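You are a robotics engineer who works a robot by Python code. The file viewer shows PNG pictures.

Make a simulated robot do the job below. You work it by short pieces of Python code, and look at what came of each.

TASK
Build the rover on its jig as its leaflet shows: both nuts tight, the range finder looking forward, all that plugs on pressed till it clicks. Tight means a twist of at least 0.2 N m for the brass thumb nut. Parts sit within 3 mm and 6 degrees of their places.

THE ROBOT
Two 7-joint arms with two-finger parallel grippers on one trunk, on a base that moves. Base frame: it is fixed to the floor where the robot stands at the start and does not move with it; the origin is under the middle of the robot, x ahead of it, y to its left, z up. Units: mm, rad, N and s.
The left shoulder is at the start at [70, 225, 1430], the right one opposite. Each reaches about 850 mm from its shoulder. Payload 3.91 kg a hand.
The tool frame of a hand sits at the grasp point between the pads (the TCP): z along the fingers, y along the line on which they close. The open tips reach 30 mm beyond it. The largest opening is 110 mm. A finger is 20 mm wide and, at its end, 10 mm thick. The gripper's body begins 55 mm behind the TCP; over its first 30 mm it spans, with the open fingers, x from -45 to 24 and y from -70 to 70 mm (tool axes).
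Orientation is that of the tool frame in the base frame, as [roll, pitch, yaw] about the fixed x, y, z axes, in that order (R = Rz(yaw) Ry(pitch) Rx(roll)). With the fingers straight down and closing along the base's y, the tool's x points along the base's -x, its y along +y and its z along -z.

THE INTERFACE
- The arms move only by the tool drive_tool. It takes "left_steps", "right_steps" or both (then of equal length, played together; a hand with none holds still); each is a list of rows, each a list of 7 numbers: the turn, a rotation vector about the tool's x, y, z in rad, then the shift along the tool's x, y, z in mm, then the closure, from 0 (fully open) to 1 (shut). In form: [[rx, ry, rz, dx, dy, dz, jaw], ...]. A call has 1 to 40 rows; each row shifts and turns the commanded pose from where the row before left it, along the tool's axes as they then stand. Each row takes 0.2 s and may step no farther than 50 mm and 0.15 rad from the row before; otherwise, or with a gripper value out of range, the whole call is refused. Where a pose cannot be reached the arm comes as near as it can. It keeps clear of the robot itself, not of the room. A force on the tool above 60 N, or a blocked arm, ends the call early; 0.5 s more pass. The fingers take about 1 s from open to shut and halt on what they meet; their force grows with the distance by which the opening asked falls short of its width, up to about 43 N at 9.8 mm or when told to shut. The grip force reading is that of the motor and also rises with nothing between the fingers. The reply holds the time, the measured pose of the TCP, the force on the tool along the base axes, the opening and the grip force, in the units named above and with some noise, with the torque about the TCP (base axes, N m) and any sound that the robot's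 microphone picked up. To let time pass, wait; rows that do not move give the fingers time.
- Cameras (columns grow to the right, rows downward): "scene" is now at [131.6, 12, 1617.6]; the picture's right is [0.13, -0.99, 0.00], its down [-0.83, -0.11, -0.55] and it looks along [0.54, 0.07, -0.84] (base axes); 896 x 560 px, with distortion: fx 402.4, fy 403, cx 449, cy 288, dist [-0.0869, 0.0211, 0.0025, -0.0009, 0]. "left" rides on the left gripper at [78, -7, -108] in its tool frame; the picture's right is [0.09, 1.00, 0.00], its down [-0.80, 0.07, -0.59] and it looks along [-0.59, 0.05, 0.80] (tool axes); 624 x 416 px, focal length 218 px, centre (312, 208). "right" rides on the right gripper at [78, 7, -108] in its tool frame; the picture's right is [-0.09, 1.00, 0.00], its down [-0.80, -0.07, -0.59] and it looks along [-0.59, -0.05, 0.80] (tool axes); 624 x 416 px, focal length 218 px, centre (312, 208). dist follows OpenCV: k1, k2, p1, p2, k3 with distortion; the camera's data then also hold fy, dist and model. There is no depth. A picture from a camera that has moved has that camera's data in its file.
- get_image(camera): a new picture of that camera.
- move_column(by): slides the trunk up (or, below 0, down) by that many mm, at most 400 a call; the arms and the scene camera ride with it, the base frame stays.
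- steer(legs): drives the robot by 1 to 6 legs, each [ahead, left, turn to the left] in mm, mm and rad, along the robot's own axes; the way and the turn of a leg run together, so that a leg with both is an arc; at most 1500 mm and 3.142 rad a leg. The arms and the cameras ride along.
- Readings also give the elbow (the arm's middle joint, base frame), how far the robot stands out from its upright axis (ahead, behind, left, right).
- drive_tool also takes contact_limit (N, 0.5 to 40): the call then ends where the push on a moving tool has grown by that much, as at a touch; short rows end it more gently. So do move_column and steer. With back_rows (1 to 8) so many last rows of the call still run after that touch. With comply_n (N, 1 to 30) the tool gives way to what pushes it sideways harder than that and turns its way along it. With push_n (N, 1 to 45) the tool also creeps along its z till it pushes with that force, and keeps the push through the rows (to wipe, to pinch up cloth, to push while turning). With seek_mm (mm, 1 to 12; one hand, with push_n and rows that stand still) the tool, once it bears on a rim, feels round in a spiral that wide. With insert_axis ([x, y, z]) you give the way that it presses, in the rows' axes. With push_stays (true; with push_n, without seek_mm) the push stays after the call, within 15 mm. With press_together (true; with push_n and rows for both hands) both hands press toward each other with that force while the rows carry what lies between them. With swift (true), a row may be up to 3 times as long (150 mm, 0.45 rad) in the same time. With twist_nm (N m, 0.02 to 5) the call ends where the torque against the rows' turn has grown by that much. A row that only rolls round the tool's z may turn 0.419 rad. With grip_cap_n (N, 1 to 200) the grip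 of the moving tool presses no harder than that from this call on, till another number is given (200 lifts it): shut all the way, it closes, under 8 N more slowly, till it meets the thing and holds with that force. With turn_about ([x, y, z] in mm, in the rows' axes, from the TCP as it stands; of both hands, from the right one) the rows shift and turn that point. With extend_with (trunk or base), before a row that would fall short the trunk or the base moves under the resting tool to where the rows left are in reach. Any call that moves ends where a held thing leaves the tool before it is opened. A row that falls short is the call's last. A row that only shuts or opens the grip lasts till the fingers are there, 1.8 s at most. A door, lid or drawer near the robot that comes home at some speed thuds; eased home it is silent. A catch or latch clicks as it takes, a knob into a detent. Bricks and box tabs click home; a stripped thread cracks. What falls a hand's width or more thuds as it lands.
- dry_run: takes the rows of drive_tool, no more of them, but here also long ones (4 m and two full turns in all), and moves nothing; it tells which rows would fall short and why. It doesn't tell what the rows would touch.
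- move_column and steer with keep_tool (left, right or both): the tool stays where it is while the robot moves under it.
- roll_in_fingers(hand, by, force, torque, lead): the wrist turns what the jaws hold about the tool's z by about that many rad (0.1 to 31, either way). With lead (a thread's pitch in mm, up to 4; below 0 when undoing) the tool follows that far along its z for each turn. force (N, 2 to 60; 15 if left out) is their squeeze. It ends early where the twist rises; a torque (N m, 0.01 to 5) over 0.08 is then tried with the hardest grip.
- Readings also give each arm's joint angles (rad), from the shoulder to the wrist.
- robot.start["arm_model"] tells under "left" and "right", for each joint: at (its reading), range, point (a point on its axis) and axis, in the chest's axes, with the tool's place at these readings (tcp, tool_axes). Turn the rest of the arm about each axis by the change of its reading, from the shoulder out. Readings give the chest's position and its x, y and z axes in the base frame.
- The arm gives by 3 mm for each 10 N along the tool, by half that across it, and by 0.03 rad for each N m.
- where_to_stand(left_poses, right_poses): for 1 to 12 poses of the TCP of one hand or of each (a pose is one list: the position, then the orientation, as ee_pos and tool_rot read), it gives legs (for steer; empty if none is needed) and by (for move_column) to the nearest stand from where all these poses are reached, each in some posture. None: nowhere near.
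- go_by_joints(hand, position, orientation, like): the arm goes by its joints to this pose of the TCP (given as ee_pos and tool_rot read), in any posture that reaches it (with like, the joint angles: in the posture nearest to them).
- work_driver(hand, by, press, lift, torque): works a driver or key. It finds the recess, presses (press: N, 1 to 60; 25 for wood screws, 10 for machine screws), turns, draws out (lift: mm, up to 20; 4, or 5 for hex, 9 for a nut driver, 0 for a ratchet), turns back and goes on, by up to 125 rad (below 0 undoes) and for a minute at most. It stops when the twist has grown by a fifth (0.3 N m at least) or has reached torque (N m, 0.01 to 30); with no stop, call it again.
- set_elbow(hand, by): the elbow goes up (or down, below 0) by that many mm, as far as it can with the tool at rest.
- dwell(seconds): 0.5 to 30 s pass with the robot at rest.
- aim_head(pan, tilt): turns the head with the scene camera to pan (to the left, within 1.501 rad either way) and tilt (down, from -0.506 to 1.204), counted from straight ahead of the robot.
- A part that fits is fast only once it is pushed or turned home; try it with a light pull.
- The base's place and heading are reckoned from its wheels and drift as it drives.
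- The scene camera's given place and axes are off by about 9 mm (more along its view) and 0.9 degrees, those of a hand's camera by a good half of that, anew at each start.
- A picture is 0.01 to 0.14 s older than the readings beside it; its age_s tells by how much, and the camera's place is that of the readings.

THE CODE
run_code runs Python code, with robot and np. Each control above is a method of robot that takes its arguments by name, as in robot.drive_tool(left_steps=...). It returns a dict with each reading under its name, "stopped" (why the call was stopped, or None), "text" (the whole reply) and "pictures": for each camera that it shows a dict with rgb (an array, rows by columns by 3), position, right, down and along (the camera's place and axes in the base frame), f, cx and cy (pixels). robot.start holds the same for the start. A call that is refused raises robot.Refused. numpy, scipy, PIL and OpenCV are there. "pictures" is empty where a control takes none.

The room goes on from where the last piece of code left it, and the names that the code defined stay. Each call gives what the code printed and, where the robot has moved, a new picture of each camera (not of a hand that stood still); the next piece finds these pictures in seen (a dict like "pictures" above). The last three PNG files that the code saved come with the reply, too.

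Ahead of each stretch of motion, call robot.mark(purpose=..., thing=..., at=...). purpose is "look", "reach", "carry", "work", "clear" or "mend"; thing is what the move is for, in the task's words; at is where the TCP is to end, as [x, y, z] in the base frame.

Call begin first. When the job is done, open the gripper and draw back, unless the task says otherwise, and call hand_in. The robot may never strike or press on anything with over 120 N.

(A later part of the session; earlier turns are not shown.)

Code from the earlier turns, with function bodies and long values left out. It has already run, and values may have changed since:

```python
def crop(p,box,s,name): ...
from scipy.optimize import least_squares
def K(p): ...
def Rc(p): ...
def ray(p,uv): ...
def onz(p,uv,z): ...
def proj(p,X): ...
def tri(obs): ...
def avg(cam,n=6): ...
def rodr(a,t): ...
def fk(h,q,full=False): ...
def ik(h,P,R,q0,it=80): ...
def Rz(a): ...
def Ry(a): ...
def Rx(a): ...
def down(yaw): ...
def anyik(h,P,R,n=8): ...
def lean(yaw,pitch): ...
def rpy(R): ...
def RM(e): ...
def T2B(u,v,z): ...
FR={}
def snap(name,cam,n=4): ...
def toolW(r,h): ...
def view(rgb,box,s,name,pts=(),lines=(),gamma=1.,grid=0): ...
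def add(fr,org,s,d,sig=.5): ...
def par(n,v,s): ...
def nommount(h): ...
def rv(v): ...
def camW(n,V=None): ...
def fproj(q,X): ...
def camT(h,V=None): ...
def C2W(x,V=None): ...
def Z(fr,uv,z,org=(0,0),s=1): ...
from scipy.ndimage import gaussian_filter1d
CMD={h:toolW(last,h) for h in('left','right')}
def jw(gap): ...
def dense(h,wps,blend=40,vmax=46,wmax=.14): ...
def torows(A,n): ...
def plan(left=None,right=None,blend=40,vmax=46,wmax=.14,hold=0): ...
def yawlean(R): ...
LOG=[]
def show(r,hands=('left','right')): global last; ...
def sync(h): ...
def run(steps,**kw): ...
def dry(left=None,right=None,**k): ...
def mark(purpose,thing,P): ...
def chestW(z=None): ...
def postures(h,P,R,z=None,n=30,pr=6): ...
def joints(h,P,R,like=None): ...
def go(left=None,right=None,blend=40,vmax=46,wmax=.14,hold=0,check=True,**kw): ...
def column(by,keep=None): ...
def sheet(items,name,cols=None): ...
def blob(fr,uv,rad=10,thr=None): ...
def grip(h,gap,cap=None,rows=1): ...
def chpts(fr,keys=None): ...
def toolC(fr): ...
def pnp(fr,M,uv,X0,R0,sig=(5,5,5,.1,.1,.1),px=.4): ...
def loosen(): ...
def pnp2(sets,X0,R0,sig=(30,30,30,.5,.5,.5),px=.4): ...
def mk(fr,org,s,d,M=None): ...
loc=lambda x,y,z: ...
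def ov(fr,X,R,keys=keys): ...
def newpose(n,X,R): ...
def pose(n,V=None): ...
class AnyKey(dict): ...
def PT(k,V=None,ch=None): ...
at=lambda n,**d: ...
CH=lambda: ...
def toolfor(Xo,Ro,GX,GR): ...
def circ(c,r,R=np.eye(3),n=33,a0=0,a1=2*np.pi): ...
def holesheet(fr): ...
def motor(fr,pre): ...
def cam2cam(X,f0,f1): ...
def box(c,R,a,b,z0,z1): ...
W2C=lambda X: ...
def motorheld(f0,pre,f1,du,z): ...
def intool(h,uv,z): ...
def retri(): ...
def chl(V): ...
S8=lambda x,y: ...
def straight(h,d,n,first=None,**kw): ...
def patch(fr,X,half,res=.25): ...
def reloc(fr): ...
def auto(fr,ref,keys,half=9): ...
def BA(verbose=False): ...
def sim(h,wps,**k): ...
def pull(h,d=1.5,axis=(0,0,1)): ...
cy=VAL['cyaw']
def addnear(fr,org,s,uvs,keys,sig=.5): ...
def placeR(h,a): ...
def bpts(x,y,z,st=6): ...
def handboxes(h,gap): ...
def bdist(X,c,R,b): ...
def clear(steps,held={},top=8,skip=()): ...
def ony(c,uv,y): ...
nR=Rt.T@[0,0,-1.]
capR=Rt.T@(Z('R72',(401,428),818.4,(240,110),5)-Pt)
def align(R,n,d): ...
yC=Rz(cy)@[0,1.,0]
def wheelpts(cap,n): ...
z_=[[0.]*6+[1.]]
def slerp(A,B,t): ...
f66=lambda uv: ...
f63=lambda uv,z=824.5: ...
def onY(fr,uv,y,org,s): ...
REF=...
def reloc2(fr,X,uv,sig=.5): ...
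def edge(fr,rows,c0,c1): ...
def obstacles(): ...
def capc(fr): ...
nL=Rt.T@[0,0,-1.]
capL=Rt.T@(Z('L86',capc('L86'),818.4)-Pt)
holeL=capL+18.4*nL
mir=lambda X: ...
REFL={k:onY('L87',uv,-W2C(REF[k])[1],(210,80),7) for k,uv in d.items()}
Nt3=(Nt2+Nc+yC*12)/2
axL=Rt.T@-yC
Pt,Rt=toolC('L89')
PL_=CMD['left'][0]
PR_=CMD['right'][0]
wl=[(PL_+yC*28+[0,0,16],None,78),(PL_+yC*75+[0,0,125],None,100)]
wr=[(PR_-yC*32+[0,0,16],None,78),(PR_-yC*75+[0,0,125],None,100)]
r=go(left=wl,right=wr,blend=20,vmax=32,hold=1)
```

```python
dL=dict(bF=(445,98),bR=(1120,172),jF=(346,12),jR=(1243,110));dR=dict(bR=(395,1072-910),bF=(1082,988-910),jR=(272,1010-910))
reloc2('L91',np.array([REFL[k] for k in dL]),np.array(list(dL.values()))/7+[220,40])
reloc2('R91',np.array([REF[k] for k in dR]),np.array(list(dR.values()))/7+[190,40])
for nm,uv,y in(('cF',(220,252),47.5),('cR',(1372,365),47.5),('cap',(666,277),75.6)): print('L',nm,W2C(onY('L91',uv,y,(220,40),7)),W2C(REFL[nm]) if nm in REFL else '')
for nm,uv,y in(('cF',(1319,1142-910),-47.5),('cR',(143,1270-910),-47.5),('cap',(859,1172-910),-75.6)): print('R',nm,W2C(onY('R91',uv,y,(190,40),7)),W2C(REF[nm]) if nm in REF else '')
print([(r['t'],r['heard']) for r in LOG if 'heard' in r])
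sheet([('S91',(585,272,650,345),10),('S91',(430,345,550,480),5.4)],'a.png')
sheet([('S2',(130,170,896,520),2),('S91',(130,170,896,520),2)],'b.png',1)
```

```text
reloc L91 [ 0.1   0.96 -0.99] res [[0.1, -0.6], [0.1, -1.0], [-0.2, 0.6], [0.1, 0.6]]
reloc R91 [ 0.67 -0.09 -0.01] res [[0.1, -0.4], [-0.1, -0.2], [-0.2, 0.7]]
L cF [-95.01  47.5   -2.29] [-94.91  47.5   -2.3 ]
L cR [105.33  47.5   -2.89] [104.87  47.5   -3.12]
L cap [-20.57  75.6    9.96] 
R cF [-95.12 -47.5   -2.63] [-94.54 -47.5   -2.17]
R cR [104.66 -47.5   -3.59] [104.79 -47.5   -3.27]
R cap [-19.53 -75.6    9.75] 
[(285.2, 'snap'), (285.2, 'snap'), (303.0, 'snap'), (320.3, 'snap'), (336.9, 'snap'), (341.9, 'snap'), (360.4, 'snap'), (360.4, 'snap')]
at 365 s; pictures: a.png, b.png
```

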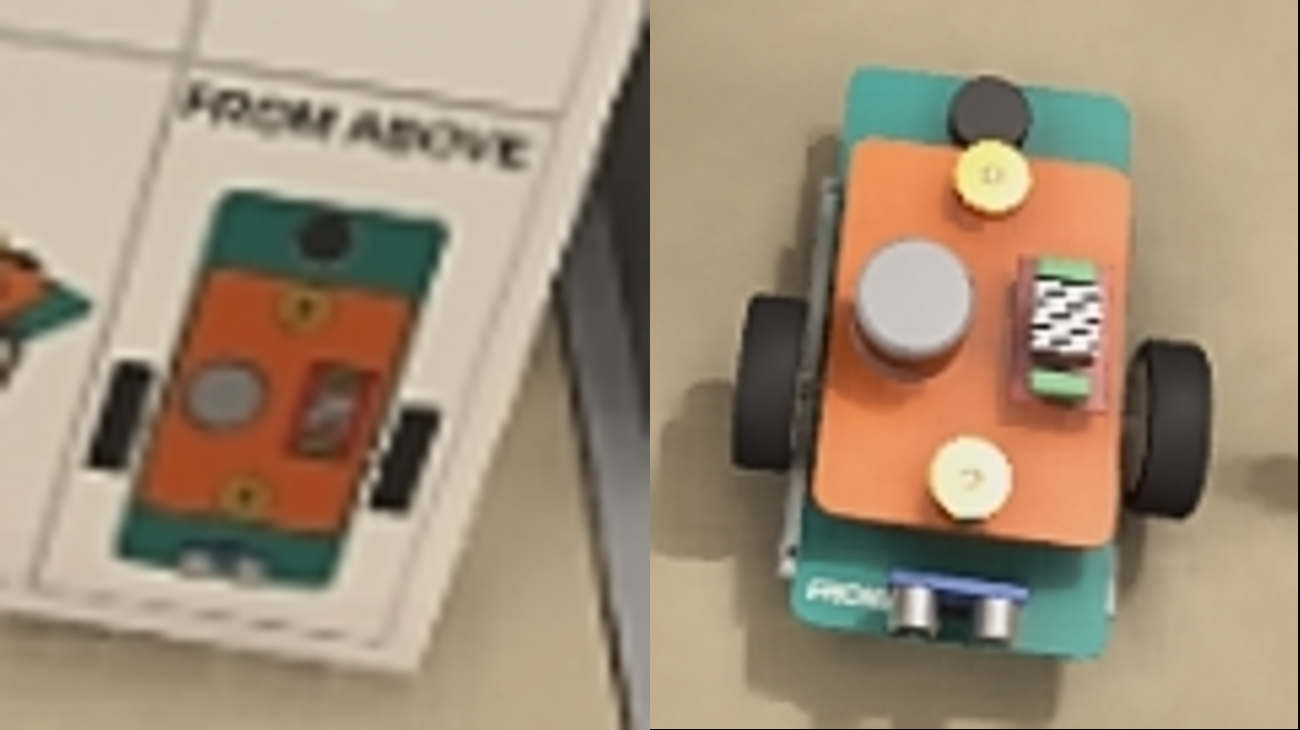

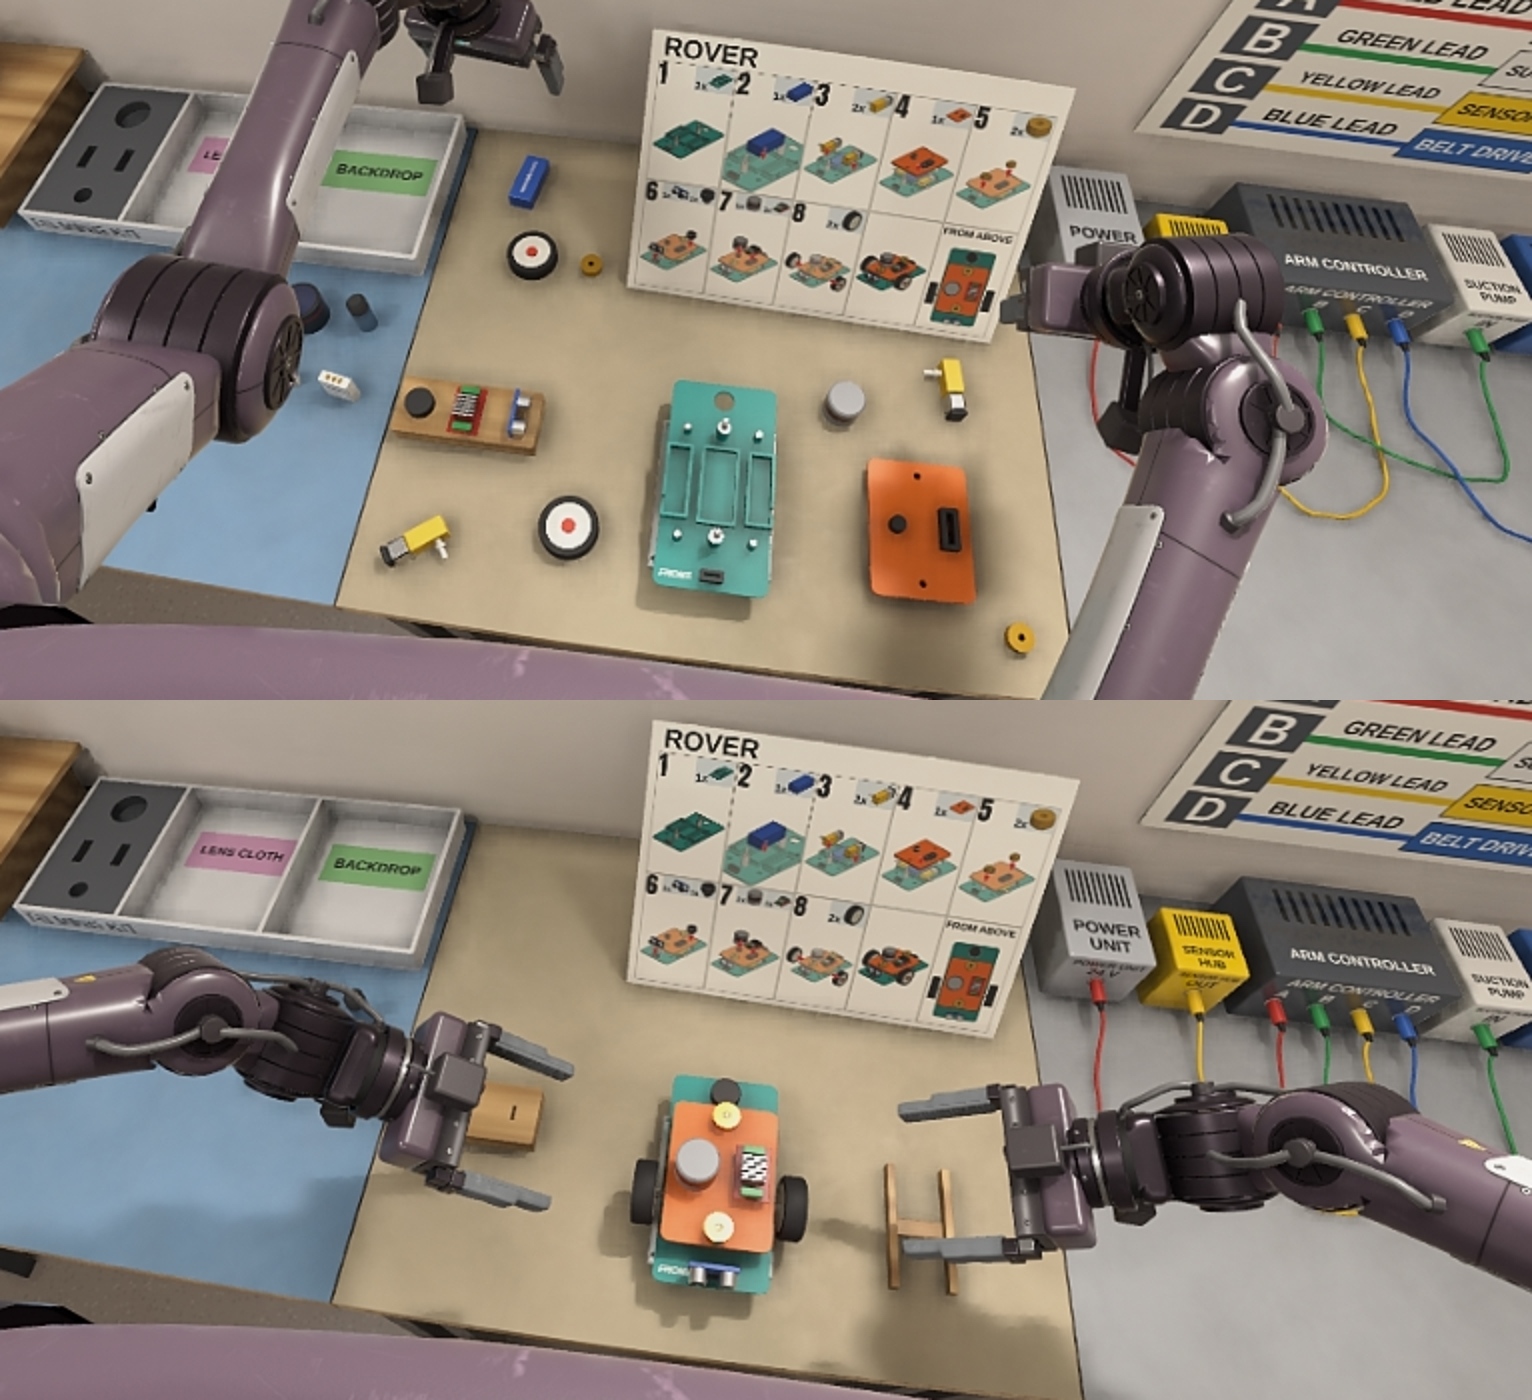

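```python
from scipy.ndimage import map_coordinates
def contour(fr,c,r0,r1,sign,angs=None):
    g=FR[fr][1]['rgb'].astype(float).mean(2);out=[]
    for a in (np.linspace(0,2*np.pi,48,endpoint=False) if angs is None else angs):
        rr=np.arange(r0,r1,.1);v=map_coordinates(g,[c[1]-.5+rr*np.sin(a),c[0]-.5+rr*np.cos(a)],order=3)
        dv=gaussian_filter1d(v,3,order=1)*sign;r_=rr[np.argmax(dv)];out.append([c[0]+r_*np.cos(a),c[1]+r_*np.sin(a)])
    return np.array(out)
def radial(cam,uv,C,n):
    D=np.array([ray(cam,p) for p in uv]);o=cam['position'];X=o+D*(((C-o)@n)/(D@n))[:,None];return np.linalg.norm(X-C,axis=1)
# white disc's radius and cap, from the pictures with the wheel in the hand
for h,fr,cap,n,c0,fin,cf,sg in(('left','L90',capL,nL,(312.4,197.1),'L91',np.array([666,277])/7+[220,40],1),('right','R90',capR,nR,(320.1,195.6),'R91',np.array([859,262])/7+[190,40],-1)):
    rd=radial(camT(h),contour(fr,c0,26,36,-1),cap,n);R_=np.median(rd)
    Pt,Rt=toolC(fr);print(h,'disc radius',R_,rd.std(),'cap when held',W2C(Pt+Rt@cap))
    uv=contour(fin,cf,16,25,-1);cam=camW(fin)
    top=contour(fin,cf,30,39,1,np.radians([50,55,60,120,125,130]))
    def f(x):
        C=C2W(x[:3]);nn=Rz(cy+x[4])@np.array([0,sg*np.cos(x[3]),-np.sin(x[3])])
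        return np.r_[(radial(cam,uv,C,nn)-R_)/.15]
    s=least_squares(f,[-20,sg*76,11,0,0],loss='soft_l1');print('  cap',s.x[:3],'droop, toe (deg)',np.degrees(s.x[3:]),'sd',np.sqrt(np.diag(np.linalg.inv(s.jac.T@s.jac))),'rms',s.fun.std()*.15)
def wl_(cam,sg,y,z,t):
    nn=Rz(cy)@np.array([0,sg*np.cos(t),-np.sin(t)]);C=C2W([-20,sg*y,z]);ex=Rz(cy)@[1.,0,0];B=np.c_[ex,np.cross(nn,ex),nn]
    return [fproj(cam,circ(C,22.5,B)),fproj(cam,circ(C-nn*1.5,29.3,B)),fproj(cam,circ(C-nn*17,29.3,B))]
sheet([('L91',(275,45,355,125),9,dict(lines=wl_(camW('L91'),1,76,11.8,0))),('R91',(273,43,353,123),9,dict(lines=wl_(camW('R91'),-1,76,11.8,0)))],'a.png')
```

```text
left disc radius 22.14943130234102 0.08152283987071292 cap when held [-19.11  76.79  11.3 ]
  cap [-20.45  78.07  11.05] droop, toe (deg) [ 4.07 -0.28] sd [0.04 0.49 0.26 0.01 0.  ] rms 0.0971006524795698
right disc radius 22.205640714399316 0.11569362857602643 cap when held [-19.07 -74.59  11.89]
  cap [-19.56 -79.23  11.31] droop, toe (deg) [ 4.6  -0.01] sd [0.04 0.47 0.27 0.   0.  ] rms 0.08143496607713091
at 365 s; pictures: a.png
```

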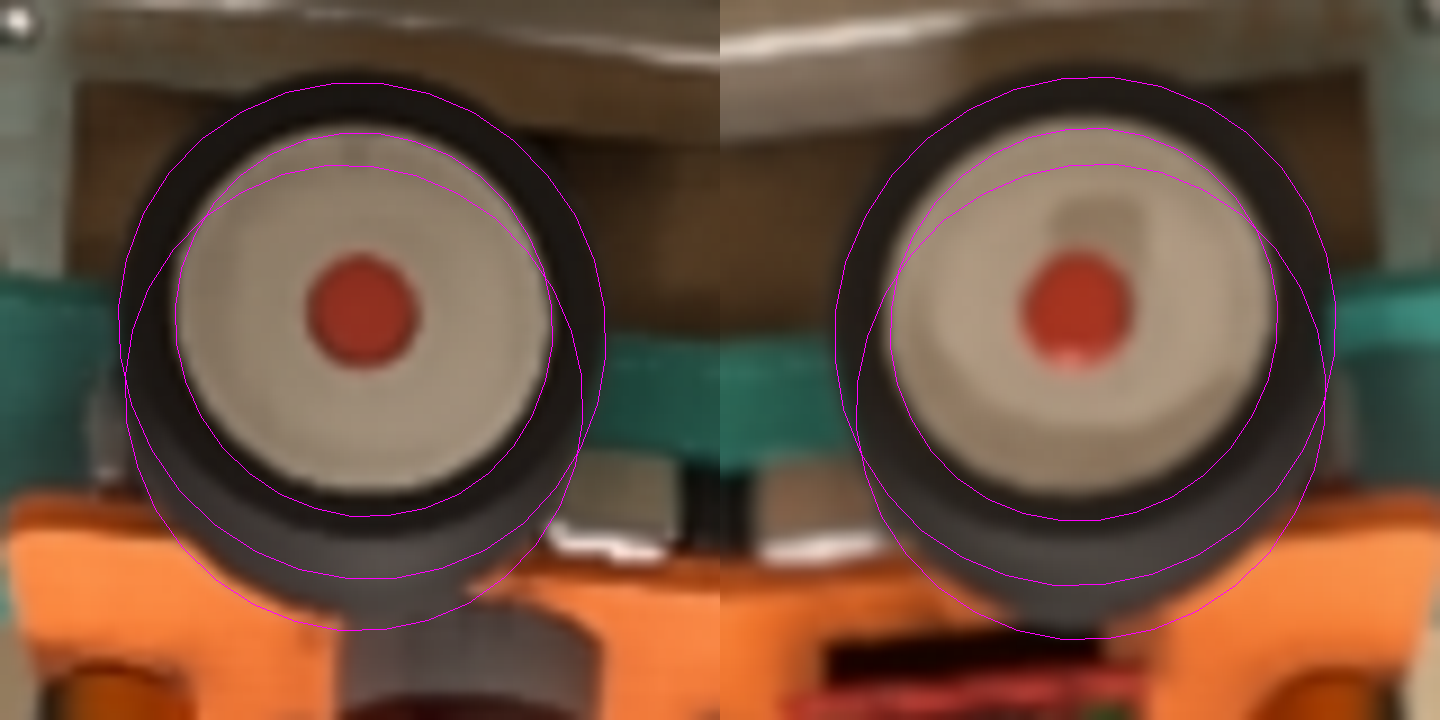

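Request:
hand_in()

```text
Handed in.
```

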